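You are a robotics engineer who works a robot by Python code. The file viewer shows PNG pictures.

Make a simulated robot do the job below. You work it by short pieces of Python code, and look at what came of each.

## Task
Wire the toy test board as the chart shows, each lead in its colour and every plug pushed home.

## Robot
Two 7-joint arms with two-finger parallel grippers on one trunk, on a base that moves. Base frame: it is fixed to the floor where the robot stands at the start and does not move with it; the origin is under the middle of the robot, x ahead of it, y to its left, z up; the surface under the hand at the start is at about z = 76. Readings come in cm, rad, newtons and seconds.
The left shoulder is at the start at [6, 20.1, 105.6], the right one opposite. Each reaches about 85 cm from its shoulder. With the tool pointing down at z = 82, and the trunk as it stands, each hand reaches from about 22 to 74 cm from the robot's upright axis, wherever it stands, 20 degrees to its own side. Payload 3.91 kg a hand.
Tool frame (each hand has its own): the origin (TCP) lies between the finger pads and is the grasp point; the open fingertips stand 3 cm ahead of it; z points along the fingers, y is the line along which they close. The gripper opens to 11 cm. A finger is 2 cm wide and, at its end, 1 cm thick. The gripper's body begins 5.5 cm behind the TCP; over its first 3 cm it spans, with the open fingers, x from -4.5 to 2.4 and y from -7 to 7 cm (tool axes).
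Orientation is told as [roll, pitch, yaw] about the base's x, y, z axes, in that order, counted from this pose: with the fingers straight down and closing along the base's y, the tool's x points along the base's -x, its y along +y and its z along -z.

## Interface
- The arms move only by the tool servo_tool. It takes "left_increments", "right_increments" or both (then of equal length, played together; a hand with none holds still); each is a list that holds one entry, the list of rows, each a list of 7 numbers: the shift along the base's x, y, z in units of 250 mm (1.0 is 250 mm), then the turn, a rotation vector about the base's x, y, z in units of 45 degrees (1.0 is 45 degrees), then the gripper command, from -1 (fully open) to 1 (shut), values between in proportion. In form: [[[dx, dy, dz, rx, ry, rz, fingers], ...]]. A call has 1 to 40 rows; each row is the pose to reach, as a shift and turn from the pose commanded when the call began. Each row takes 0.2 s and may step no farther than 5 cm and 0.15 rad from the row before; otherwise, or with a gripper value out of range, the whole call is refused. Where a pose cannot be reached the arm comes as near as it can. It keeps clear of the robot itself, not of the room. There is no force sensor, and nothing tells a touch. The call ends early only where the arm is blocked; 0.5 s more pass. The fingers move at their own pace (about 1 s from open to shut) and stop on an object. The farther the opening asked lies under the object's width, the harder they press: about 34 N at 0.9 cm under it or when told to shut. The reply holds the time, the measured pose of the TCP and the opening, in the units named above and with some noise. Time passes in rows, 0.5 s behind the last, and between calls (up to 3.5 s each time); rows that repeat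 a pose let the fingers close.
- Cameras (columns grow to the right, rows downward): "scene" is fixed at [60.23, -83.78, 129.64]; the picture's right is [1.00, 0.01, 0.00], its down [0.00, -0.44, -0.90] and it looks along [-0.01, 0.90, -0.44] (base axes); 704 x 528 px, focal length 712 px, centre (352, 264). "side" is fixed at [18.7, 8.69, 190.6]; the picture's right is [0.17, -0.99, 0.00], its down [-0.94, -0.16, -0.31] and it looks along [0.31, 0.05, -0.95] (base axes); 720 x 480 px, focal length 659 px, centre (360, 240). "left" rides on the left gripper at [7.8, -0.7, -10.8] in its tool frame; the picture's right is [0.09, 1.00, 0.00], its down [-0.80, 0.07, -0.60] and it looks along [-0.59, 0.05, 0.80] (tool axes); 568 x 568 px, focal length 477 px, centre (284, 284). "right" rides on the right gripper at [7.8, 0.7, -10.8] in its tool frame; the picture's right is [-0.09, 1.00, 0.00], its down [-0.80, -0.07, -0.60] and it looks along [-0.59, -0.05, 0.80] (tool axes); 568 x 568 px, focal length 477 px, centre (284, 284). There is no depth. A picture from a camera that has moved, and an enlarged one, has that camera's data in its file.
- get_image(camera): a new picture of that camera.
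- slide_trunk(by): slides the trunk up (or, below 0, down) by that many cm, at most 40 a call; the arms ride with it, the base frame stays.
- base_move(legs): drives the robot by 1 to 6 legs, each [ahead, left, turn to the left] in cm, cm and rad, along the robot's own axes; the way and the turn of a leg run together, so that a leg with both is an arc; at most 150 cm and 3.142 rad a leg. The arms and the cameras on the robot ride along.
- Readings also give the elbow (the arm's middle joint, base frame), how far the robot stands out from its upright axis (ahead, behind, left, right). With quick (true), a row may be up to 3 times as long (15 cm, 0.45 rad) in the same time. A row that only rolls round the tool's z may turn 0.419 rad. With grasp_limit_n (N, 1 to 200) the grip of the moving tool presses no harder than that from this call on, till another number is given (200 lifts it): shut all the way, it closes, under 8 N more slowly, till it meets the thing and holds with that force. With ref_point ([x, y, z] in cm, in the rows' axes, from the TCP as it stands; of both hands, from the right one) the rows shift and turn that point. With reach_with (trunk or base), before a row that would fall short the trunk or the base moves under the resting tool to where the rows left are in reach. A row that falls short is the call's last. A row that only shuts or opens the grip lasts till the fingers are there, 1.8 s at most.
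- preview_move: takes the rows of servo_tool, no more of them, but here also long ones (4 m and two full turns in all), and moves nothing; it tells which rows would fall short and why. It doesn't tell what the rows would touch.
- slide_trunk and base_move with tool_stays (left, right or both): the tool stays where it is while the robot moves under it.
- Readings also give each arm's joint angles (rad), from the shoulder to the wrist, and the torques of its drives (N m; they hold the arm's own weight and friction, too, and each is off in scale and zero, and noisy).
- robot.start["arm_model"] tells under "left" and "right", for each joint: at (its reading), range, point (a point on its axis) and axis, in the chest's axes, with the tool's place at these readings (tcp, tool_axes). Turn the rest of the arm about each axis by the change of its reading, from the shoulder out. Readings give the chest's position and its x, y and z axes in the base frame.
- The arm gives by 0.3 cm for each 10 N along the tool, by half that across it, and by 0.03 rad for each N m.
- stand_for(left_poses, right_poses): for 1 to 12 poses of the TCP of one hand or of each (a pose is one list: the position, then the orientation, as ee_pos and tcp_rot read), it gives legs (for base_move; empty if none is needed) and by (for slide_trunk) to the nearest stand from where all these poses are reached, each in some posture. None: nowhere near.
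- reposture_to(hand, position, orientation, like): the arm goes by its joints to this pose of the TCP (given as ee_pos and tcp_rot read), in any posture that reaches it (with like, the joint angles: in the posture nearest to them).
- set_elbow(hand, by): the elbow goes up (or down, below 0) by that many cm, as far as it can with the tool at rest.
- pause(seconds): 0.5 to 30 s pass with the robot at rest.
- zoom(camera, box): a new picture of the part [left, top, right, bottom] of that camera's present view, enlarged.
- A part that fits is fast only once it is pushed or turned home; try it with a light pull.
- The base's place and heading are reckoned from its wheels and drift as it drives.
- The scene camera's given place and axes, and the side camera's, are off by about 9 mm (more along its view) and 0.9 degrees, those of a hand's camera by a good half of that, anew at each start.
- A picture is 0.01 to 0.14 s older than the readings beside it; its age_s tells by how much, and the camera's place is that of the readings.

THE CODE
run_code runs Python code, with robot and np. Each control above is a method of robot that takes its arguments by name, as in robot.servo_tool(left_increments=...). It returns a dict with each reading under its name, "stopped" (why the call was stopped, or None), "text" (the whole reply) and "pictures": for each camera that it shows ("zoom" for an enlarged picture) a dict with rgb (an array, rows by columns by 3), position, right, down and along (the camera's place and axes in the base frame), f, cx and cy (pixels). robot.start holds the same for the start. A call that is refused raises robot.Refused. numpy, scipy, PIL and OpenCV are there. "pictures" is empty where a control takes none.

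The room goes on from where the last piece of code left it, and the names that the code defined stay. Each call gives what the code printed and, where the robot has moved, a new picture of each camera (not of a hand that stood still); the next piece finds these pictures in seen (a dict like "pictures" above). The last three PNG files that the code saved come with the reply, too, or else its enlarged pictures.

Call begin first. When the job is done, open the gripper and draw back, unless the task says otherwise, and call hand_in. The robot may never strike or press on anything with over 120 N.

Request:
begin()

```text
The code runs in /workdir/runs/start0.
time: 0.0
left_ee_pos: [36.85, 49.88, 104.48]
left_tcp_rot: [-0.001, 0.001, 0.001]
left_opening: 11.01
left_joint angles: [0.583, 0.187, -0.024, 1.538, -0.298, 1.227, -0.532]
left_joint torques: [-3.75, -9.61, 1.41, -5.43, -0.06, -0.03, 0.03]
left_elbow: [11.21, 35.04, 135.75]
right_ee_pos: [37.41, 5.11, 112.16]
right_tcp_rot: [0.001, 0.002, 0.0]
right_opening: 11.02
right_joint angles: [-0.508, 0.555, 0.454, 1.463, -0.44, 1.48, 1.044]
right_joint torques: [-3.01, -11.48, 2.96, -5.15, -0.01, -0.04, 0.09]
right_elbow: [21.41, -21.79, 135.58]
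trunk travel left (down, up): [-50.0, 9.0]
robot x, y, heading: [-0.17, -0.14, -0.004]
stands out: [42.5, 28.7, 56.8, 29.5]
chest position: [0.18, 0.05, 105.53]
chest axes: [[1.0, 0.0, -0.0015], [0.0, 1.0, -0.0011], [0.0015, 0.0011, 1.0]]
at 0 s; pictures: scene, right, left, side
```

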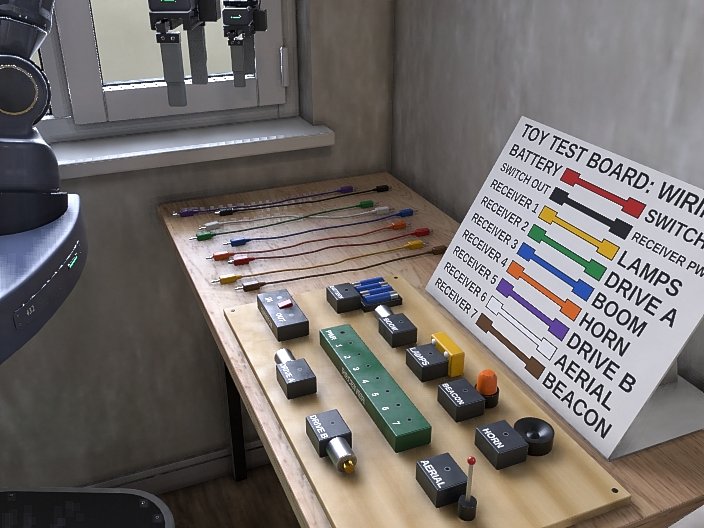

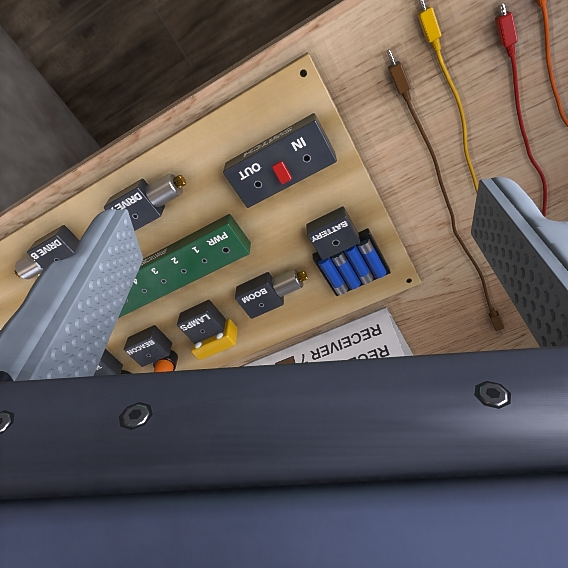

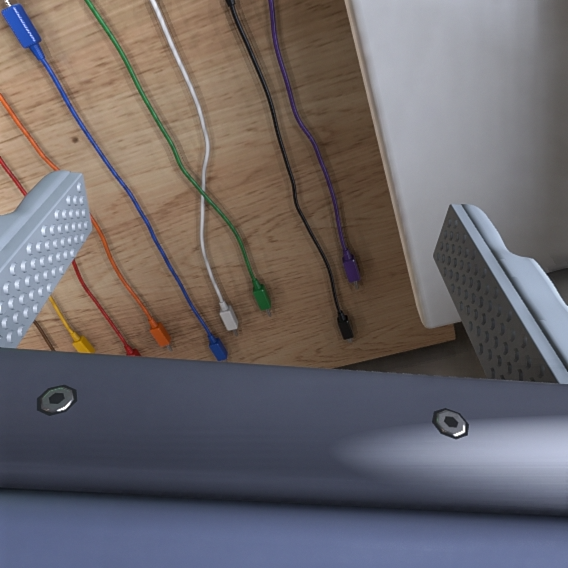

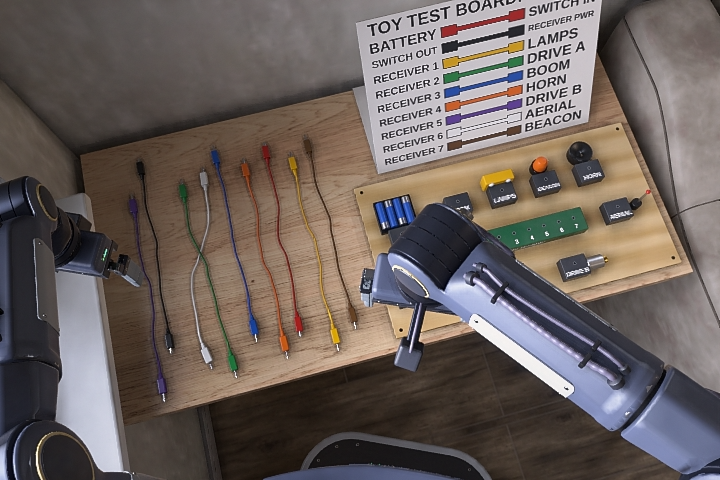

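```python
import os
print(robot.start.keys())
for k,v in robot.start.items():
    if k not in('pictures','text'): print(k,v)
for c,p in robot.start['pictures'].items():
    print(c,{k:v for k,v in p.items() if k!='rgb'})
from PIL import Image
r=robot.zoom(camera='side',box=[340,0,620,190])
Image.fromarray(r['pictures']['zoom']['rgb']).save('a.png')
r=robot.zoom(camera='scene',box=[200,250,620,528])
Image.fromarray(r['pictures']['zoom']['rgb']).save('b.png')
r=robot.zoom(camera='side',box=[100,120,380,420])
Image.fromarray(r['pictures']['zoom']['rgb']).save('c.png')
print(r['text'])
```

```text
dict_keys(['stopped', 'text', 'time', 'left_ee_pos', 'left_tcp_rot', 'left_opening', 'left_joint angles', 'left_joint torques', 'left_elbow', 'right_ee_pos', 'right_tcp_rot', 'right_opening', 'right_joint angles', 'right_joint torques', 'right_elbow', 'trunk travel left (down, up)', 'robot x, y, heading', 'stands out', 'chest position', 'chest axes', 'pictures', 'arm_model'])
stopped None
time 0.0
left_ee_pos [36.85, 49.88, 104.48]
left_tcp_rot [-0.001, 0.001, 0.001]
left_opening 11.01
left_joint angles [0.583, 0.187, -0.024, 1.538, -0.298, 1.227, -0.532]
left_joint torques [-3.75, -9.61, 1.41, -5.43, -0.06, -0.03, 0.03]
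left_elbow [11.21, 35.04, 135.75]
right_ee_pos [37.41, 5.11, 112.16]
right_tcp_rot [0.001, 0.002, 0.0]
right_opening 11.02
right_joint angles [-0.508, 0.555, 0.454, 1.463, -0.44, 1.48, 1.044]
right_joint torques [-3.01, -11.48, 2.96, -5.15, -0.01, -0.04, 0.09]
right_elbow [21.41, -21.79, 135.58]
trunk travel left (down, up) [-50.0, 9.0]
robot x, y, heading [-0.17, -0.14, -0.004]
stands out [42.5, 28.7, 56.8, 29.5]
chest position [0.18, 0.05, 105.53]
chest axes [[1.0, 0.0, -0.0015], [0.0, 1.0, -0.0011], [0.0015, 0.0011, 1.0]]
arm_model {'left': {'at': [0.58294, 0.1864, -0.02443, 1.53746, -0.2988, 1.22679, -0.53215], 'range': [[-2.25147, 2.25147], [-1.46608, 2.05949], [-2.56563, 2.56563], [0.03491, 2.6529], [-2.86234, 2.86234], [-2.00713, 2.00713], [-3.00197, 3.00197]], 'point': [[5.87, 14.52, -15.07], [5.84, 20.02, 0.05], [7.4, 24.4, 9.07], [11.03, 34.62, 30.1], [19.14, 39.39, 26.75], [36.36, 49.53, 19.64], [36.38, 49.54, 12.64]], 'axis': [[-0.0014, 0.3419, 0.9398], [-0.55, 0.7846, -0.2862], [-0.1535, -0.4318, -0.8888], [-0.5699, 0.7735, -0.2774], [-0.8119, -0.4781, 0.335], [-0.5074, 0.8617, 0.0], [-0.0021, -0.0013, 1.0]], 'slides': [False, False, False, False, False, False, False], 'tcp': [36.41, 49.56, -0.86], 'tool_axes': [[-1.0, 0.0, -0.0021], [0.0, 1.0, 0.0013], [0.0021, 0.0013, -1.0]]}, 'right': {'at': [-0.50772, 0.55519, 0.45379, 1.46224, -0.44035, 1.48074, 1.04406], 'range': [[-2.25147, 2.25147], [-1.46608, 2.05949], [-2.56563, 2.56563], [0.03491, 2.6529], [-2.86234, 2.86234], [-2.00713, 2.00713], [-3.00197, 3.00197]], 'point': [[5.87, -14.72, -15.1], [5.84, -20.26, 0.01], [10.5, -20.78, 9.0], [21.37, -22.0, 29.98], [26.38, -13.41, 29.11], [37.02, 4.85, 27.25], [37.03, 4.86, 20.25]], 'axis': [[0.0014, 0.344, -0.939], [-0.4867, 0.8205, 0.2998], [0.4593, -0.0516, 0.8868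], [-0.7632, 0.4879, 0.4237], [0.5016, 0.8607, -0.0876], [-0.864, 0.5035, -0.001], [0.002, 0.0015, -1.0]], 'slides': [False, False, False, False, False, False, False], 'tcp': [37.06, 4.88, 6.75], 'tool_axes': [[-1.0, 0.0008, -0.002], [0.0008, 1.0, 0.0015], [0.002, 0.0015, -1.0]]}}
scene {'position': array([ 60.23, -83.78, 129.64]), 'right': array([1.    , 0.0068, 0.    ]), 'down': array([ 0.003 , -0.4446, -0.8957]), 'along': array([-0.0061,  0.8957, -0.4446]), 'f': 712.4, 'cx': 352.0, 'cy': 264.0, 'age_s': 0.054}
right {'position': array([ 29.67,   5.93, 122.95]), 'right': array([ 8.720e-02,  9.961e-01, -1.000e-04]), 'down': array([ 0.8024, -0.0703,  0.5926]), 'along': array([ 0.5904, -0.0518, -0.8055]), 'f': 477.3, 'cx': 284.0, 'cy': 284.0, 'age_s': 0.037}
left {'position': array([ 28.95,  49.04, 115.3 ]), 'right': array([-8.790e-02,  9.961e-01, -6.000e-04]), 'down': array([0.8012, 0.071 , 0.5941]), 'along': array([ 0.5919,  0.0517, -0.8044]), 'f': 477.3, 'cx': 284.0, 'cy': 284.0, 'age_s': 0.033}
side {'position': array([ 18.7 ,   8.69, 190.6 ]), 'right': array([ 0.1662, -0.9861,  0.    ]), 'down': array([-0.9366, -0.1578, -0.313 ]), 'along': array([ 0.3086,  0.052 , -0.9498]), 'f': 659.4, 'cx': 360.0, 'cy': 240.0, 'age_s': 0.056}
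1.60 times; it has an f, cx and cy of its own
at 0 s; pictures: a.png, b.png, c.png
```

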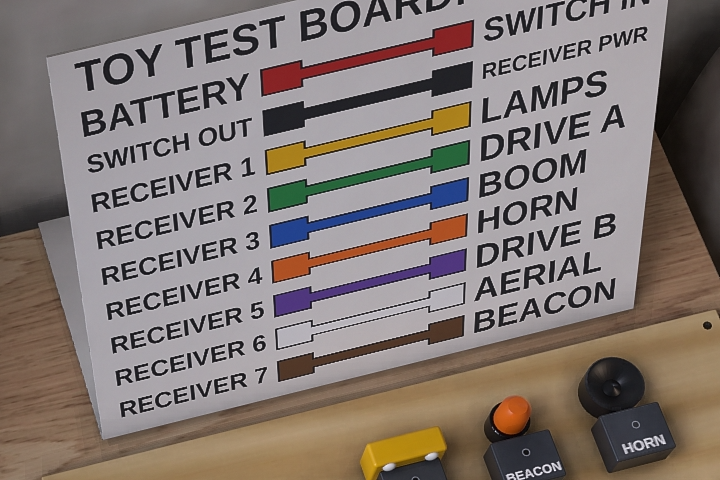

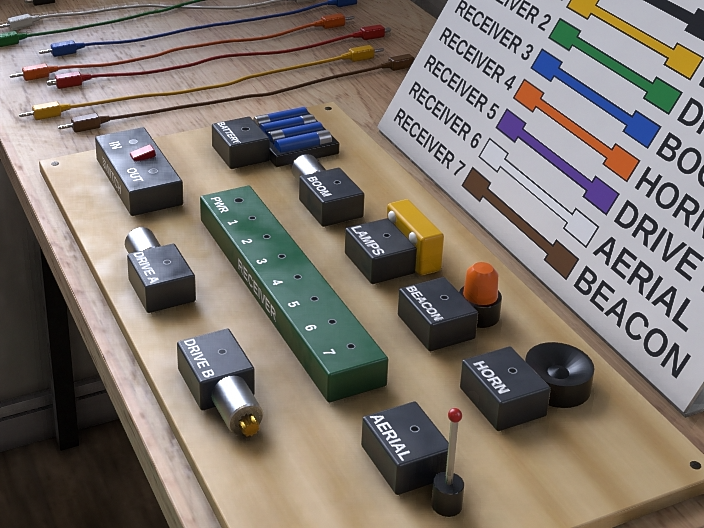

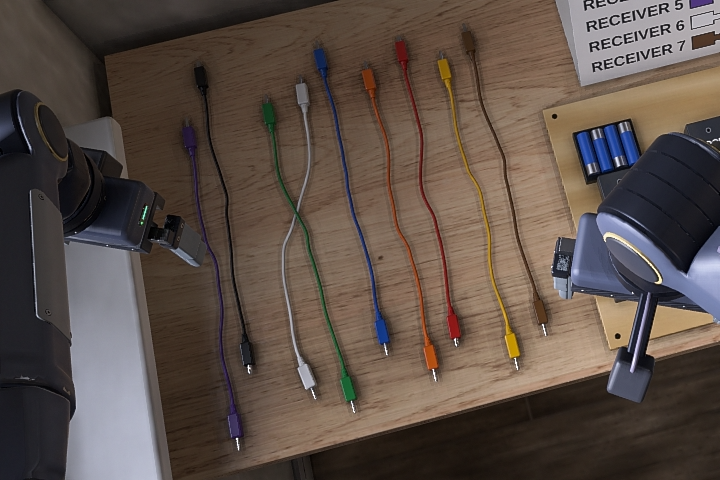

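```python
def ray(p,u,v):
    d=np.array(p['along'])+np.array(p['right'])*(u-p['cx'])/p['f']+np.array(p['down'])*(v-p['cy'])/p['f']
    return np.array(p['position'],float),d/np.linalg.norm(d)
def hit(p,u,v,z):
    o,d=ray(p,u,v); return o+d*(z-o[2])/d[2]
def proj(p,X):
    X=np.array(X,float)-p['position']; z=X@p['along']
    return np.array([p['cx']+p['f']*(X@p['right'])/z,p['cy']+p['f']*(X@p['down'])/z]).T
def tri(obs):
    A=np.zeros((3,3));b=np.zeros(3)
    for p,u,v in obs:
        o,d=ray(p,u,v);M=np.eye(3)-np.outer(d,d);A+=M;b+=M@o
    X=np.linalg.solve(A,b)
    return X,[np.round(proj(p,X)-[u,v],1) for p,u,v in obs]
def zm(cam,box,name):
    r=robot.zoom(camera=cam,box=[int(b) for b in box]);p=r['pictures']['zoom'];Image.fromarray(p['rgb']).save(name);return p
S=robot.start['pictures']
for n,uv in dict(nl=(125,425),nr=(692,272),fl=(80,155),b1=(355,187),b2=(398,338),b3=(680,262),b4=(622,123)).items(): print(n,hit(S['side'],*uv,76).round(1))
p1=zm('scene',[190,230,290,305],'a.png')
p2=zm('left',[0,0,100,100],'b.png')
p3=zm('right',[370,0,530,160],'c.png')
```

```text
nl [17.2 48.4 76. ]
nr [ 59.9 -45.   76. ]
fl [63.9 70.6 76. ]
b1 [66.1 17.6 76. ]
b2 [39.3  5.4 76. ]
b3 [ 61.4 -42.8  76. ]
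b4 [ 88.  -31.3  76. ]
at 0 s; pictures: a.png, b.png, c.png
```

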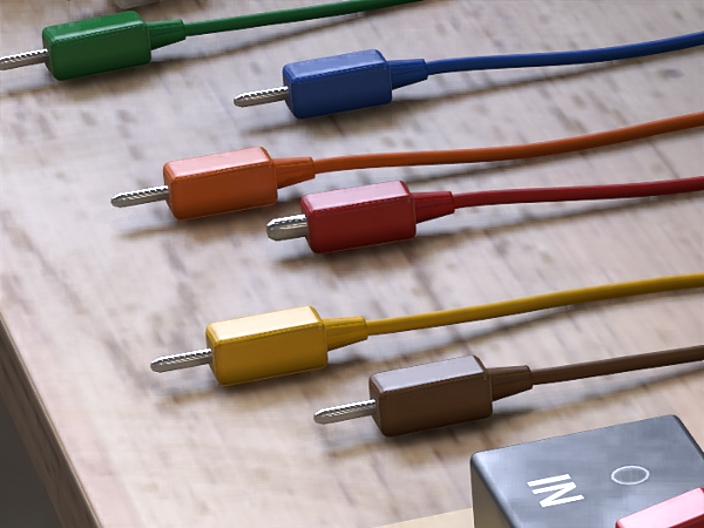

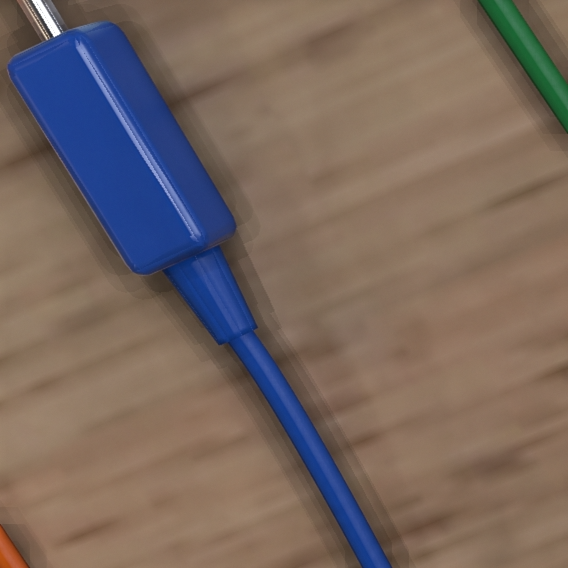

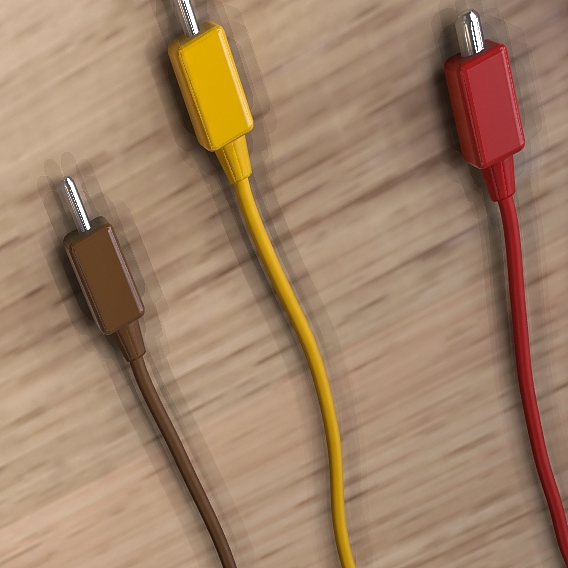

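```python
from scipy.spatial.transform import Rotation as Rot, Slerp
import cv2
R0=np.diag([-1.,1,-1])
ST={'r':robot.start}
def upd(r):
    if 'left_ee_pos' in r: ST['r']=r
    if r.get('stopped'): print('STOPPED:',r['stopped'])
    return r
def rpy2R(rpy): return Rot.from_euler('xyz',rpy).as_matrix()@R0
def R2rpy(R): return Rot.from_matrix(R@R0.T).as_euler('xyz')
def pose(h,r=None):
    r=r or ST['r']; return np.array(r[h+'_ee_pos'],float),rpy2R(r[h+'_tcp_rot'])
TH=np.radians(24.6)
N=np.array([np.cos(TH),np.sin(TH),0]);L=np.array([-np.sin(TH),np.cos(TH),0]);U=np.array([0,0,1.])
TB=np.array([N,L,U]).T
def T(x): return np.round(np.array(x)@TB,2)
def W(n,l,z): return TB@np.array([n,l,z],float)
for nme,a,b in [('sill corner',(333,131),(118,193)),('chart top left',(522,116),(356,22)),('chart bot left',(426,288),(380,173)),('chart bot right',(608,459),(587,122)),('table far left',(386,171),(80,155)),('aerial tip',(471,461),(648,191)),('horn',(506,435),(587,166)),('screw fr',(615,491),(619,127))]:
    X,res=tri([(S['scene'],*a),(S['side'],*b)]);print(nme,T(X),res)
for z in (20,30): print('base',[T(hit(S['side'],*uv,z)) for uv in [(303,470),(325,437),(355,432),(470,452),(488,478)]])
r=robot.get_image(camera='side');print(r.keys());print(r['text'])
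zm('scene',[120,0,300,135],'a.png');zm('scene',[0,0,704,528],'b.png');
```

```text
sill corner [72.4  27.74 89.66] [array([-6. ,  2.6]), array([-0. , -7.9])]
chart top left [ 84.86 -16.6  102.09] [array([-3.9,  2.5]), array([ 0.7, -4.3])]
chart bot left [ 69.54 -16.96  76.83] [array([-5. ,  2.2]), array([ 0.2, -4.5])]
chart bot right [ 69.   -58.4   76.69] [array([-2.7,  1.2]), array([ 0.3, -1.7])]
table far left [89.27 37.42 75.75] [array([-5.9,  2.8]), array([ 0.1, -7.7])]
aerial tip [ 50.29 -59.72  84.43] [array([-2.1,  0.9]), array([ 0. , -1.2])]
horn [ 59.11 -53.48  79.68] [array([-1.6,  0.7]), array([ 0.1, -1. ])]
screw fr [ 65.67 -63.18  77.82] [array([-0.5,  0.2]), array([ 0. , -0.3])]
base [array([21.38, 14.33, 20.  ]), array([27.48,  7.26, 20.  ]), array([26.7 , -0.23, 20.  ]), array([ 14.78, -26.37,  20.  ]), array([  7.91, -28.73,  20.  ])]
base [array([21.33, 13.5 , 30.  ]), array([27.08,  6.84, 30.  ]), array([26.35, -0.21, 30.  ]), array([ 15.13, -24.82,  30.  ]), array([  8.65, -27.04,  30.  ])]
dict_keys(['stopped', 'text', 'taken', 'pictures'])
taken
at 0 s; pictures: a.png, b.png
```

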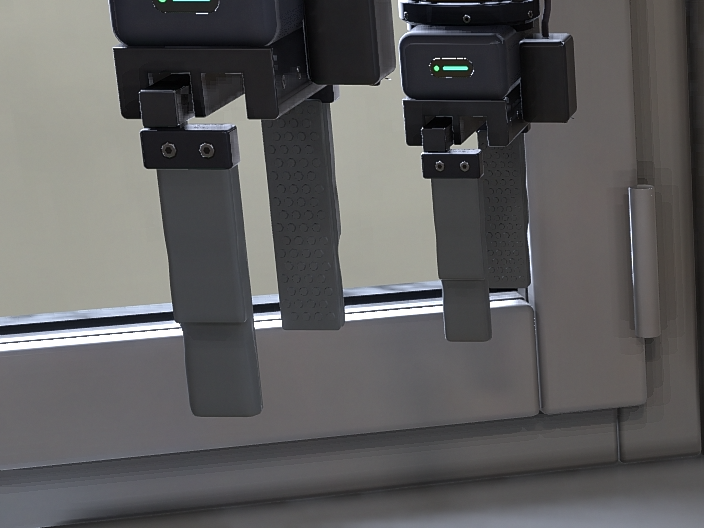

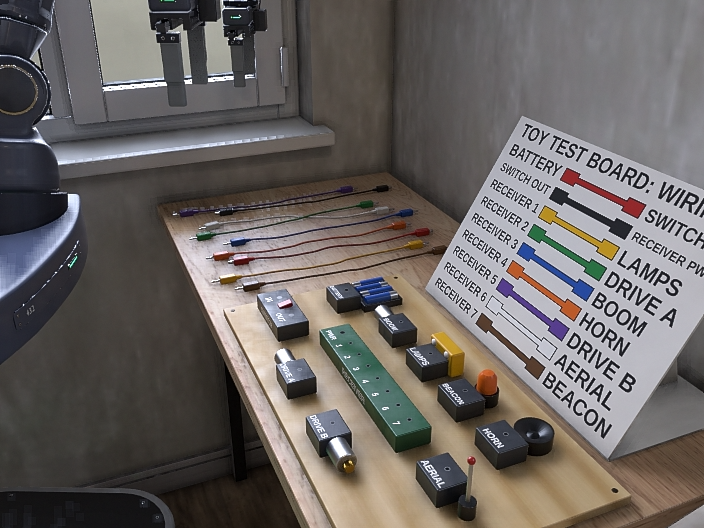

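```python
print([T(hit(S['side'],*uv,89.7)) for uv in [(86,194),(92,230),(112,380),(128,470)]])
print([T(hit(S['left'],*uv,89.7)) for uv in [(347,0),(420,322),(460,322)]])
GR={'left':-1.0,'right':-1.0}
def g_of(cm): return float(np.clip(1-2*cm/11.0,-1,1))
def interp(p0,Ra,p1,Rb,step,rstep,nmin=1):
    dv=Rot.from_matrix(Rb@Ra.T).as_rotvec()
    n=int(max(nmin,np.ceil(np.linalg.norm(p1-p0)/step),np.ceil(np.linalg.norm(dv)/rstep)))
    return [(p0+(p1-p0)*k/n,Rot.from_rotvec(dv*k/n).as_matrix()@Ra) for k in range(1,n+1)]
def path(h,wps,step=3.0,rstep=0.12,nmin=1):
    p,R=pose(h);out=[]
    for q,Q in wps:
        q=p if q is None else np.array(q,float);Q=R if Q is None else Q
        out+=interp(p,R,q,Q,step,rstep,nmin);p,R=q,Q
    return out
def rows_of(ps,p0,Ra,g):
    return [list(map(float,np.r_[(p-p0)/25,Rot.from_matrix(R@Ra.T).as_rotvec()/(np.pi/4),g])) for p,R in ps]
def play(P,**kw):
    n=max(len(v) for v in P.values())
    P={h:v+[v[-1]]*(n-len(v)) for h,v in P.items()}
    ref={h:pose(h) for h in P}
    for i in range(0,n,40):
        a={h+'_increments':[rows_of(v[i:i+40],*ref[h],GR[h])] for h,v in P.items()}
        r=upd(robot.servo_tool(**a,**kw))
        for h,v in P.items(): ref[h]=v[min(i+39,n-1)]
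        bad=[h for h in P if np.linalg.norm(pose(h)[0]-ref[h][0])>1.0 or Rot.from_matrix(pose(h)[1]@ref[h][1].T).magnitude()>0.06]
        if r.get('stopped') or bad:
            print(r['text']); raise RuntimeError('move fell short %s'%bad)
    return r
def mv(h,p=None,R=None,step=3.0,rstep=0.12,via=(),nmin=1,**kw):
    return play({h:path(h,list(via)+[(p,R)],step,rstep,nmin)},**kw)
def prev(h,wps):
    ps=path(h,wps,step=8,rstep=0.3)
    return robot.preview_move(**{h+'_increments':[rows_of(ps,*pose(h),GR[h])]})
def show(h):
    p,R=pose(h);r=ST['r'];print(h,'T',T(p),'z',T(R[:,2]),'x',T(R[:,0]),'open',r[h+'_opening'],'q',r[h+'_joint angles'],'elb',T(r[h+'_elbow']))
print(prev('left',[(np.array([36,28,110.]),None)])['text'])
r=mv('right',W(45,-30,110),rpy2R([0,0,TH]))
print(r['text'],r['pictures'].keys())
r=mv('left',[36,28,110.])
show('left');show('right')
```

```text
[array([72.16, 33.06, 89.7 ]), array([65.63, 32.96, 89.7 ]), array([40.98, 33.31, 89.7 ]), array([27.63, 32.95, 89.7 ])]
[array([50.12, 34.42, 89.7 ]), array([70.92, 34.15, 89.7 ]), array([71.87, 36.82, 89.7 ])]
every row is in reach
time: 2.7
left_ee_pos: [36.85, 49.87, 104.48]
left_tcp_rot: [-0.001, 0.001, 0.001]
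left_opening: 11.01
left_joint angles: [0.583, 0.187, -0.024, 1.538, -0.298, 1.229, -0.534]
left_joint torques: [-3.76, -9.48, 1.37, -5.41, -0.04, -0.04, 0.04]
left_elbow: [11.21, 35.04, 135.75]
right_ee_pos: [53.26, -8.61, 110.37]
right_tcp_rot: [-0.002, -0.004, 0.43]
right_opening: 11.02
right_joint angles: [-0.161, 0.681, 0.421, 1.15, -0.565, 1.546, 0.155]
right_joint torques: [-4.28, -14.84, 3.58, -4.57, -0.01, -0.1, 0.15]
right_elbow: [27.14, -26.16, 131.37]
right joints allow a turn about the tool's z of: [3.142, -3.316]
trunk travel left (down, up): [-50.0, 9.0]
robot x, y, heading: [-0.17, -0.14, -0.004]
stands out: [58.5, 28.7, 56.8, 33.8]
chest position: [0.21, 0.02, 105.53]
chest axes: [[1.0, 0.0, -0.0018], [0.0, 1.0, -0.0008], [0.0018, 0.0008, 1.0]] dict_keys([])
left T [ 44.16  10.43 109.96] z [-0. -0. -1.] x [-0.91  0.42  0.  ] open 11.01 q [0.211, -0.019, 0.251, 1.84, -0.353, 1.349, 0.122] elb [ 18.08  26.57 137.41]
right T [ 44.83 -30.05 110.36] z [ 0. -0. -1.] x [-1. -0. -0.] open 11.02 q [-0.161, 0.682, 0.421, 1.148, -0.564, 1.546, 0.155] elb [ 14.03 -34.91 131.61]
at 5 s; pictures: scene, right, left, side
```

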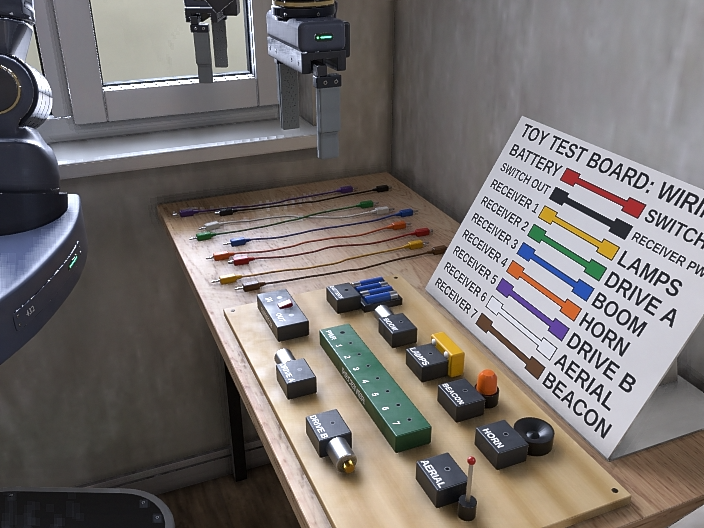

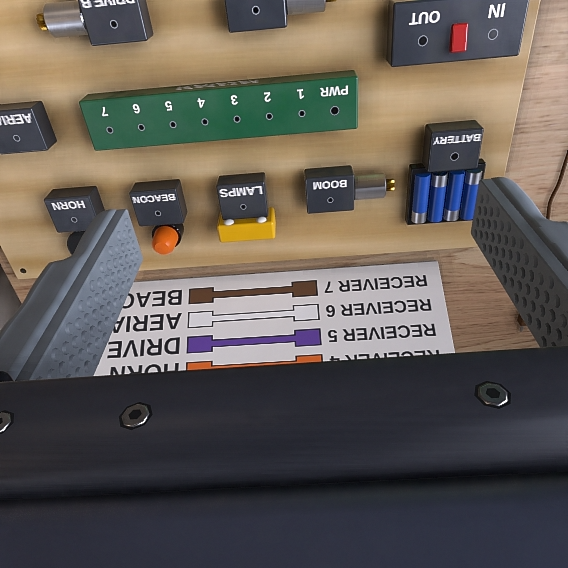

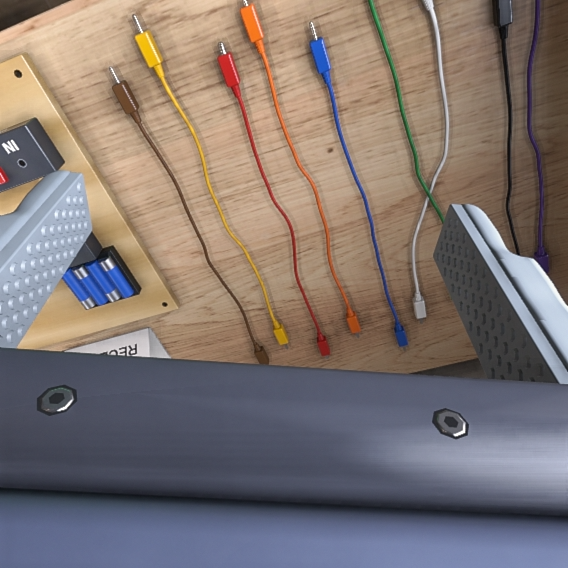

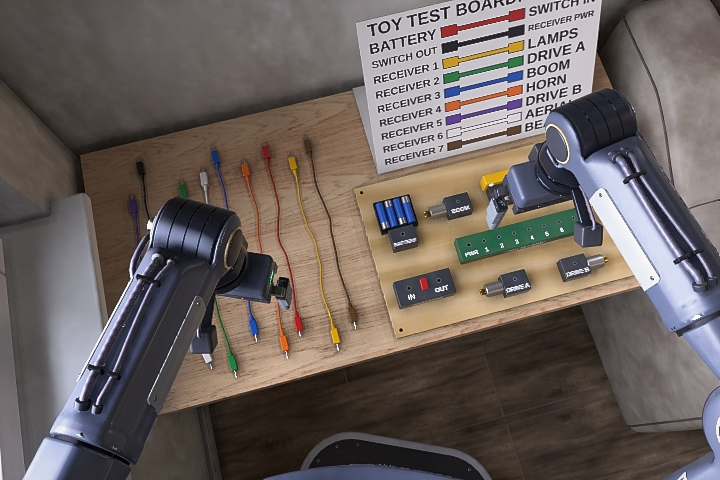

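```python
p=seen['right']
SK0=dict(IN=(493,34),OUT=(422,41),PWR=(335,110),R1=(302,113),R2=(269,116),R3=(237,119),R4=(205,122),R5=(173,124),R6=(141,127),R7=(110,130),BAT=(455,156),BOOM=(330,200),LAMPS=(243,207),BEACON=(158,213),HORN=(74,219),AERIAL=(17,138),DA=(255,10),DB=(113,24))
SK={k:hit(p,*v,79.7) for k,v in SK0.items()}
for k,v in SK.items(): print(k,T(v))
for z in (0,45): print('sofa',[T(hit(seen['side'],*uv,z)) for uv in [(583,310),(620,425),(700,420)]])
zm('right',[255,65,355,165],'a.png');zm('right',[400,0,520,120],'b.png');zm('side',[380,190,560,310],'c.png');
```

```text
IN [ 45.08 -13.95  79.7 ]
OUT [ 45.09 -19.39  79.7 ]
PWR [ 49.78 -26.29  79.7 ]
R1 [ 49.78 -29.09  79.7 ]
R2 [ 49.78 -31.91  79.7 ]
R3 [ 49.79 -34.67  79.7 ]
R4 [ 49.8  -37.45  79.7 ]
R5 [ 49.73 -40.23  79.7 ]
R6 [ 49.74 -43.04  79.7 ]
R7 [ 49.76 -45.79  79.7 ]
BAT [ 54.78 -15.66  79.7 ]
BOOM [ 58.15 -26.97  79.7 ]
LAMPS [ 58.15 -35.33  79.7 ]
BEACON [ 58.07 -43.63  79.7 ]
HORN [ 57.99 -51.97  79.7 ]
AERIAL [ 49.73 -54.14  79.7 ]
DA [ 41.83 -32.12  79.7 ]
DB [ 41.8  -43.07  79.7 ]
sofa [array([ 43.33, -73.88,   0.  ]), array([ 10.08, -72.05,   0.  ]), array([  5.54, -94.13,   0.  ])]
sofa [array([ 37.97, -56.41,  45.  ]), array([ 12.57, -55.01,  45.  ]), array([  9.1 , -71.88,  45.  ])]
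at 5 s; pictures: a.png, b.png, c.png
```

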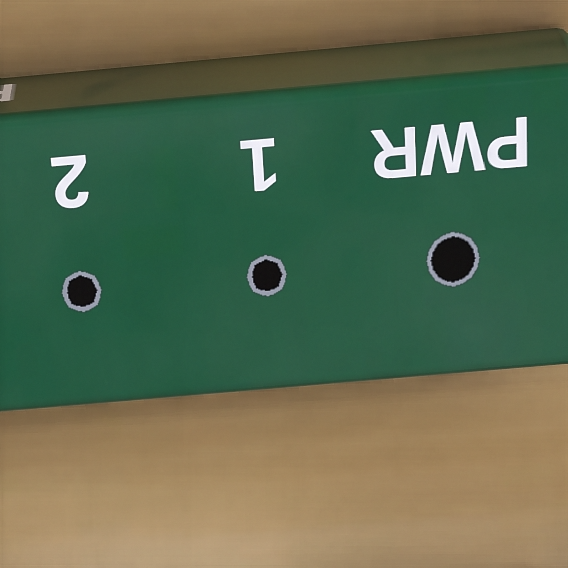

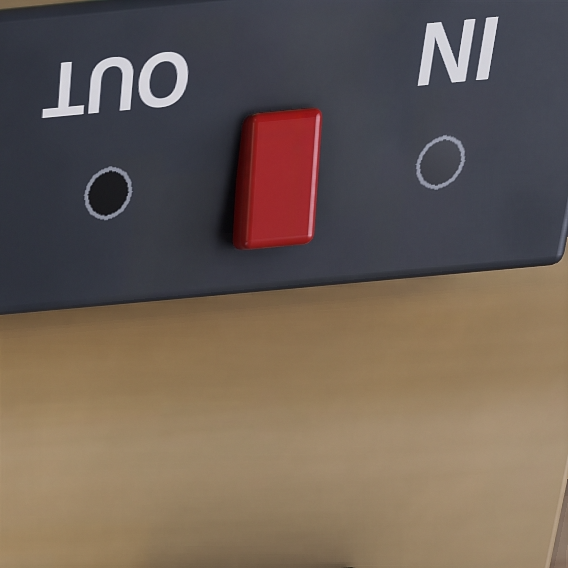

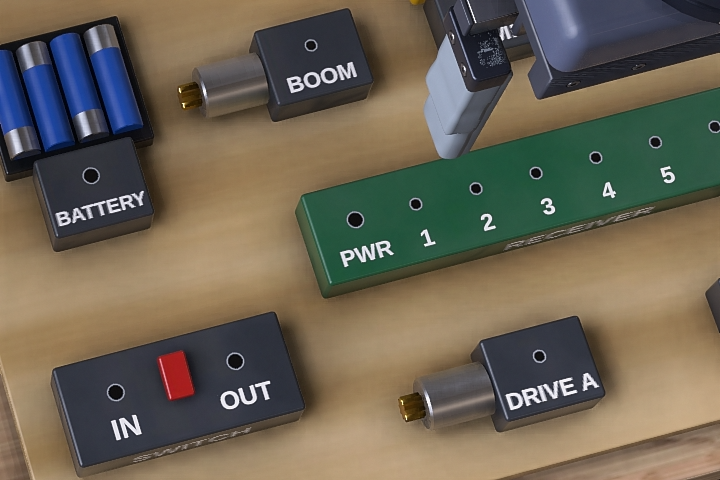

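```python
from scipy import ndimage as ndi
BIG={'IN','OUT','PWR','BAT'}
def rect(p,c,half,res=0.02,e1=None,e2=None):
    e1=-L if e1 is None else e1; e2=-N if e2 is None else e2
    hx,hy=(half,half) if np.isscalar(half) else half
    a=np.arange(-int(round(hx/res)),int(round(hx/res))+1)*res;b=np.arange(-int(round(hy/res)),int(round(hy/res))+1)*res
    A,B=np.meshgrid(a,b);X=np.array(c)+A[...,None]*e1+B[...,None]*e2
    uv=proj(p,X.reshape(-1,3)).reshape(A.shape+(2,))
    im=cv2.remap(p['rgb'],(uv[...,0]-0.5).astype('f4'),(uv[...,1]-0.5).astype('f4'),cv2.INTER_CUBIC)
    return im,X
def ring(p,c,big,half=1.6,res=0.02):
    im,X=rect(p,c,half,res);g=im.astype('f4').mean(2)
    r0=0.345 if big else 0.255
    k=int((r0+0.2)/res);a=np.arange(-k,k+1)*res;rr=np.hypot(*np.meshgrid(a,a))
    t=np.exp(-(rr-r0)**2/(2*0.045**2))-0.35*(rr<r0-0.04)
    t=ndi.gaussian_filter(t,1).astype('f4')
    m=cv2.matchTemplate(g,t,cv2.TM_CCOEFF_NORMED)
    i,j=np.unravel_index(m.argmax(),m.shape);s=m[i,j];di=dj=0
    if 0<i<m.shape[0]-1 and 0<j<m.shape[1]-1:
        di=0.5*(m[i-1,j]-m[i+1,j])/(m[i-1,j]-2*s+m[i+1,j]);dj=0.5*(m[i,j-1]-m[i,j+1])/(m[i,j-1]-2*s+m[i,j+1])
    Y=X[i+k,j+k]+dj*res*(-L)+di*res*(-N)
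    return Y,float(s)
def img(c): return robot.get_image(camera=c)['pictures'][c]
def zoomat(cam,p,X,halfcm,name=None):
    uv=proj(p,X);d=(np.array(X)-p['position'])@p['along'];h=halfcm*p['f']/d
    H,Wd=p['rgb'].shape[:2];hx=min(h*Wd/H,Wd/2);h=min(h,H/2)
    u=np.clip(uv[0],hx,Wd-hx);v=np.clip(uv[1],h,H-h)
    q=robot.zoom(camera=cam,box=[int(u-hx),int(v-h),int(u+hx),int(v+h)])['pictures']['zoom']
    if name: Image.fromarray(q['rgb']).save(name)
    return q
for i in range(4):
    p=img('right');print(p['position'],p['along'],p['right'])
for i in range(4):
    r=upd(robot.pause(seconds=0.5));print(r['right_ee_pos'],r['right_tcp_rot'])
p=img('right')
for k in SK:
    Y,s=ring(p,SK[k],k in BIG);print(k,T(Y),round(s,2))
q=zoomat('right',p,SK['R2'],4);print({k:v for k,v in q.items() if k!='rgb'});print(T(ring(q,SK['R2'],False)[0]),ring(q,SK['R2'],False)[1])
```

```text
[ 46.06 -11.34 120.94] [ 0.5623  0.199  -0.8026] [-3.343e-01  9.425e-01 -5.000e-04]
[ 46.06 -11.34 120.94] [ 0.5623  0.199  -0.8026] [-3.343e-01  9.425e-01 -5.000e-04]
[ 46.06 -11.34 120.94] [ 0.5623  0.199  -0.8026] [-3.343e-01  9.425e-01 -5.000e-04]
[ 46.06 -11.34 120.94] [ 0.5623  0.199  -0.8026] [-3.343e-01  9.425e-01 -5.000e-04]
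[53.27, -8.65, 110.35] [-0.002, -0.004, 0.43]
[53.27, -8.65, 110.35] [-0.002, -0.004, 0.43]
[53.27, -8.65, 110.35] [-0.002, -0.004, 0.43]
[53.27, -8.65, 110.35] [-0.002, -0.004, 0.43]
IN [ 45.11 -13.95  79.7 ] 0.91
OUT [ 45.08 -19.32  79.7 ] 0.95
PWR [ 49.84 -26.32  79.7 ] 0.92
R1 [ 49.83 -29.1   79.7 ] 0.94
R2 [ 49.82 -31.88  79.7 ] 0.96
R3 [ 49.81 -34.67  79.7 ] 0.96
R4 [ 49.79 -37.46  79.7 ] 0.94
R5 [ 49.79 -40.24  79.7 ] 0.94
R6 [ 49.79 -43.02  79.7 ] 0.93
R7 [ 49.77 -45.81  79.7 ] 0.95
BAT [ 54.84 -15.69  79.7 ] 0.92
BOOM [ 58.17 -26.94  79.7 ] 0.94
LAMPS [ 58.15 -35.29  79.7 ] 0.93
BEACON [ 58.11 -43.63  79.7 ] 0.93
HORN [ 58.08 -51.98  79.7 ] 0.91
AERIAL [ 49.75 -54.17  79.7 ] 0.92
DA [ 41.86 -32.06  79.7 ] 0.95
DB [ 41.83 -43.01  79.7 ] 0.96
{'position': array([ 46.07, -11.34, 120.93]), 'right': array([-3.343e-01,  9.424e-01, -4.000e-04]), 'down': array([0.7563, 0.2685, 0.5965]), 'along': array([ 0.5623,  0.1991, -0.8026]), 'f': 2915.0, 'cx': 378.7, 'cy': 1313.1, 'age_s': 0.05}
[ 49.82 -31.88  79.7 ] 0.8141133189201355
at 8 s; pictures: scene, side, 027_zoom.png
```

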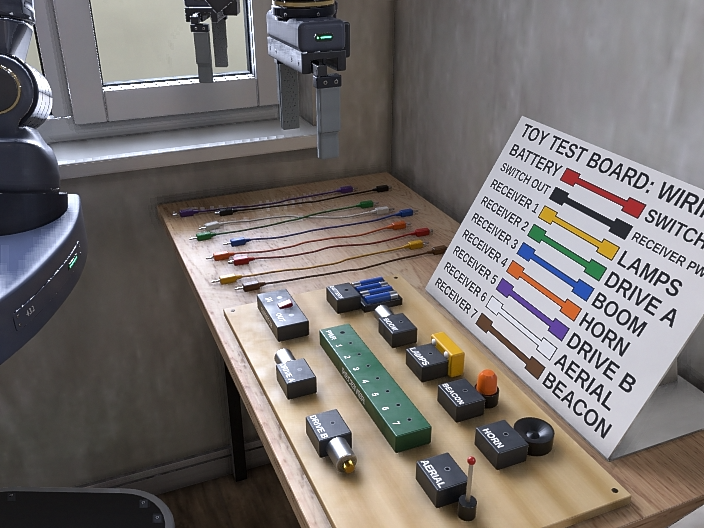

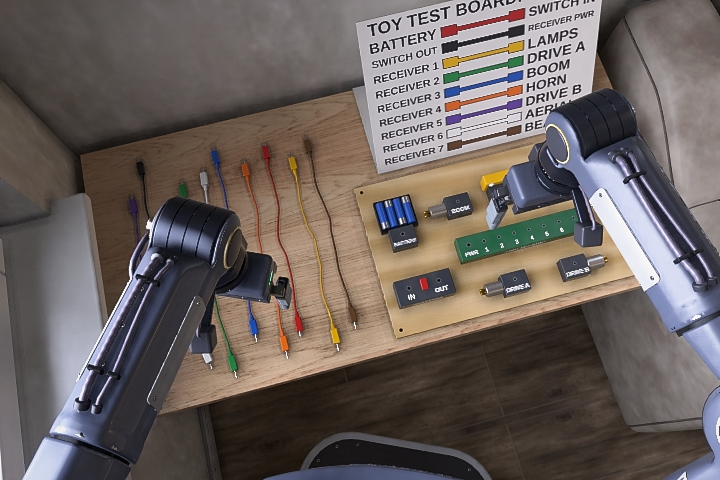

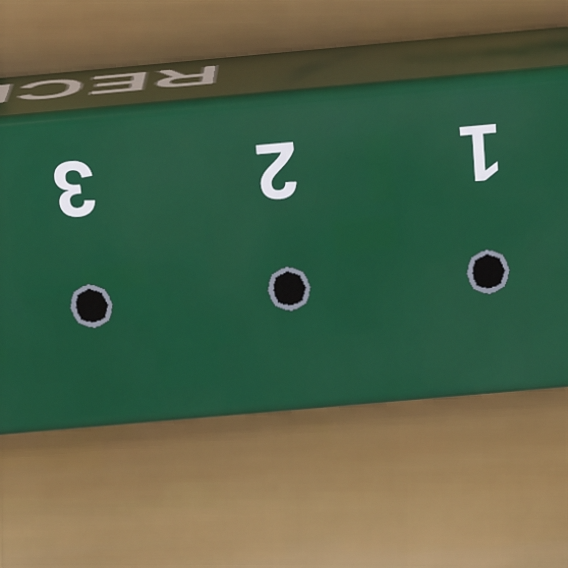

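```python
def E(phi): a=np.radians(phi);return np.cos(a)*N+np.sin(a)*L
def ori(phi,b):
    e=E(phi);b=np.radians(b);z=-np.cos(b)*U-np.sin(b)*e;x=np.cos(b)*e-np.sin(b)*U
    return np.array([x,np.cross(z,x),z]).T
CAMT={'left':np.array([7.8,-0.7,-10.8]),'right':np.array([7.8,0.7,-10.8])}
def aim(h,X,R,dist,ang=22):
    d=R@np.array([-np.sin(np.radians(ang)),0,np.cos(np.radians(ang))]);return X-d*dist-R@CAMT[h]
VIEWS=[]
def view(h):
    r=upd(robot.pause(seconds=0.5));p=img(h);VIEWS.append((h,p,pose(h)));return p
view('right')
c=W(50,-33,79.7)
plan=[(180,0,30),(180,-22,34),(180,20,34),(225,15,30),(270,25,32),(270,-10,30),(225,-20,28),(140,0,30),(140,-20,32)]
for phi,b,d in plan:
    R=ori(phi,b);p=aim('right',c,R,d);t=prev('right',[(p,R)])['text'];print(phi,b,T(p),t[:200])
    if t.startswith('every'):
        mv('right',p,R);view('right');show('right')
```

```text
180 0 [ 46.56 -33.7   96.72] every row is in reach
right T [ 46.56 -33.83  96.46] z [-0.  0. -1.] x [-1.  0.  0.] open 11.02 q [-0.028, 0.843, 0.37, 1.274, -0.646, 1.25, 0.134] elb [ 16.97 -37.66 126.91]
180 -22 [ 53.19 -33.7  100.76] right hand would fall short: row 2 (row 2: joint 6 at its end (1 is at the shoulder); short by 1.2 cm and 0.052 rad; no clear posture reaches the last pose from here; it does with the base 10.0 cm ahe
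180 20 [ 38.27 -33.7   97.49] every row is in reach
right T [ 38.3  -33.58  97.36] z [ 0.34  0.   -0.94] x [-0.94 -0.   -0.34] open 11.02 q [0.138, 0.45, 0.387, 1.892, -0.703, 0.665, 0.236] elb [  5.2  -38.13 133.29]
225 15 [ 45.03 -38.96  95.25] every row is in reach
right T [ 44.97 -39.02  95.51] z [ 0.18  0.18 -0.97] x [-0.68 -0.68 -0.26] open 11.02 q [0.339, 0.803, 0.635, 1.384, -0.644, 1.072, -0.794] elb [ 11.44 -44.6  124.94]
270 25 [ 50.7  -44.77  95.03] every row is in reach
right T [ 50.69 -44.85  94.94] z [-0.    0.42 -0.91] x [-0.   -0.91 -0.42] open 11.02 q [0.225, 1.239, 0.756, 0.48, -0.639, 1.712, -1.868] elb [ 21.09 -43.25 113.35]
270 -10 [ 50.7  -33.43  97.05] every row is in reach
right T [ 50.92 -33.31  97.15] z [ 0.   -0.17 -0.99] x [-0.   -0.99  0.17] open 11.02 q [-0.049, 1.004, 0.565, 1.084, -0.97, 1.429, -1.302] elb [ 20.77 -37.39 122.91]
225 -20 [ 52.37 -31.62  94.87] every row is in reach
right T [ 52.3  -31.44  94.77] z [-0.24 -0.25 -0.94] x [-0.66 -0.66  0.35] open 11.02 q [-0.241, 1.223, 0.367, 0.724, -0.888, 1.695, -0.641] elb [ 26.59 -30.81 118.71]
140 0 [ 46.92 -31.33  96.72] every row is in reach
right T [ 46.83 -31.45  96.71] z [-0.  0. -1.] x [-0.77  0.64  0.  ] open 11.02 q [-0.105, 0.838, 0.307, 1.29, -0.595, 1.227, 0.855] elb [ 17.39 -35.94 128.03]
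140 -20 [ 51.48 -35.16  98.86] every row is in reach
right T [ 51.62 -35.07  98.95] z [-0.26  0.22 -0.94] x [-0.72  0.6   0.34] open 11.02 q [-0.127, 1.243, 0.321, 0.401, -0.466, 1.904, 0.553] elb [ 25.82 -34.14 117.23]
at 26 s; pictures: scene, right, side
```

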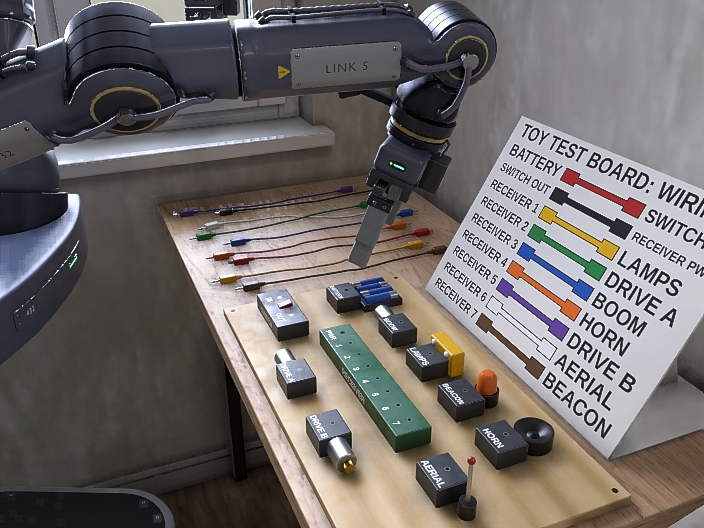

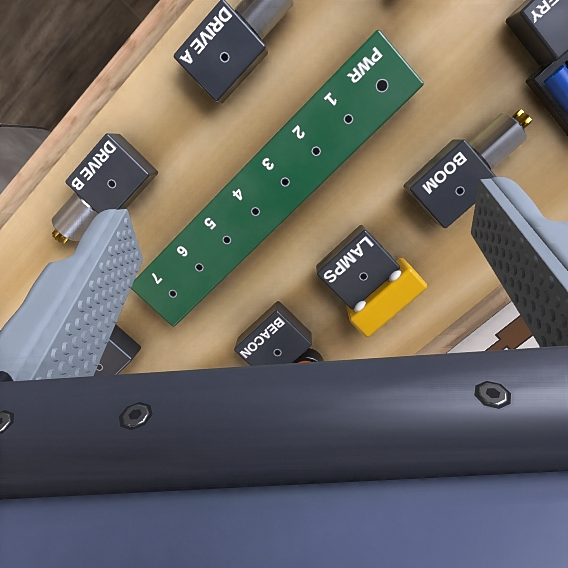

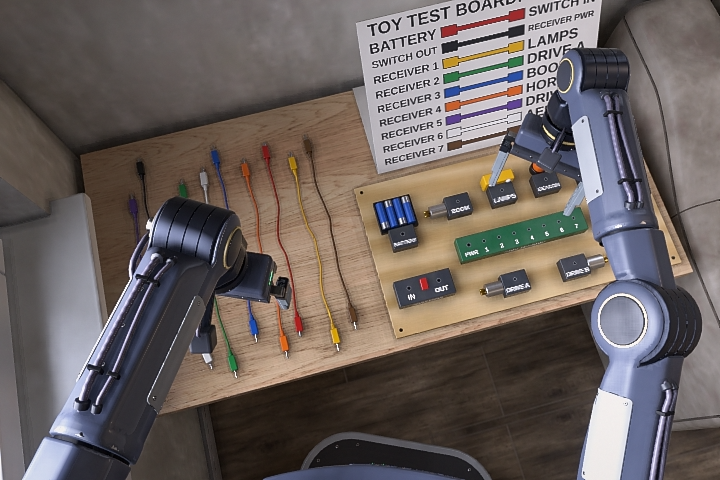

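```python
from scipy.optimize import least_squares
mv('right',W(30,-50,108),ori(180,0))
FX={c:img(c) for c in ('scene','side')}
def detect(p,hand=True,half=1.6):
    out={}
    for k in SK:
        uv=proj(p,SK[k]);H,Wd=p['rgb'].shape[:2]
        if not(12<uv[0]<Wd-12 and 12<uv[1]<(340 if hand else H-12)): continue
        Y,s=ring(p,SK[k],k in BIG,half)
        if s>0.75: out[k]=proj(p,Y)
    return out
OBS=[detect(v[1]) for v in VIEWS];print([len(o) for o in OBS])
def corr(p,x):
    C=np.array([p['right'],p['down'],p['along']]).T
    u,s,vt=np.linalg.svd(C);C=u@vt
    q=dict(p);q['position']=p['position']+C@x[:3];C=C@Rot.from_rotvec(x[3:6]).as_matrix()
    q['right'],q['down'],q['along']=C.T;return q
KEYS=list(SK)
def fun(x,free):
    he=x[:6];P=x[6:6+54].reshape(-1,3);D=x[60:].reshape(-1,6);res=[]
    for i,(v,o) in enumerate(zip(VIEWS,OBS)):
        q=corr(v[1],he+(D[i] if free else 0))
        for k,uv in o.items(): res+=list((proj(q,P[KEYS.index(k)])-uv)/0.2)
    res+=list((D/np.array([.04]*3+[.002]*3)).ravel())+list(he/np.array([.5]*3+[.01]*3))
    return np.array(res)
x0=np.r_[np.zeros(6),np.array([SK[k] for k in KEYS]).ravel(),np.zeros(6*len(VIEWS))]
for free in (False,True):
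    s=least_squares(fun,x0,args=(free,),loss='soft_l1');n=2*sum(map(len,OBS))
    print('rms px',np.sqrt(np.mean(s.fun[:n]**2))*0.2,'he',s.x[:6].round(4))
print(s.x[60:].reshape(-1,6).round(4))
for k,P in zip(KEYS,s.x[6:60].reshape(-1,3)): print(k,T(P))
```

```text
[17, 13, 15, 11, 3, 8, 11, 13, 12]
rms px 0.915783449106317 he [-0.7565 -0.0525  0.5429 -0.0047  0.0039  0.0069]
rms px 0.42987526849131985 he [-0.5953  0.1096  0.0541 -0.003  -0.0019  0.0072]
[[ 0.0276  0.008   0.0111 -0.0011  0.0022  0.0008]
 [-0.0059  0.0115 -0.0157 -0.0005 -0.0007  0.0016]
 [-0.0192 -0.0066  0.0161  0.0001 -0.0022 -0.0003]
 [ 0.009  -0.0361 -0.048   0.0007 -0.0019  0.0017]
 [-0.0351  0.0535  0.0003 -0.0002  0.005  -0.0191]
 [ 0.0116  0.0039 -0.0082 -0.0006  0.0003 -0.    ]
 [-0.0014 -0.0108  0.0388 -0.0003  0.0016 -0.0023]
 [ 0.0268 -0.0071 -0.0008  0.0005 -0.0005  0.0011]
 [-0.018  -0.0034  0.0007  0.0013 -0.001  -0.0002]]
IN [ 46.79 -11.87  73.23]
OUT [ 45.49 -19.68  79.48]
PWR [ 50.23 -26.75  79.47]
R1 [ 50.2  -29.56  79.47]
R2 [ 50.17 -32.36  79.45]
R3 [ 50.14 -35.17  79.45]
R4 [ 50.12 -37.97  79.43]
R5 [ 50.09 -40.78  79.43]
R6 [ 50.06 -43.59  79.42]
R7 [ 50.04 -46.4   79.39]
BAT [ 55.36 -16.06  79.48]
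BOOM [ 58.64 -27.43  79.45]
LAMPS [ 58.56 -35.85  79.45]
BEACON [ 58.47 -44.28  79.39]
HORN [ 60.07 -54.48  76.06]
AERIAL [ 48.99 -52.93  82.53]
DA [ 42.15 -32.48  79.45]
DB [ 42.04 -43.51  79.42]
at 28 s; pictures: scene, right, side
```

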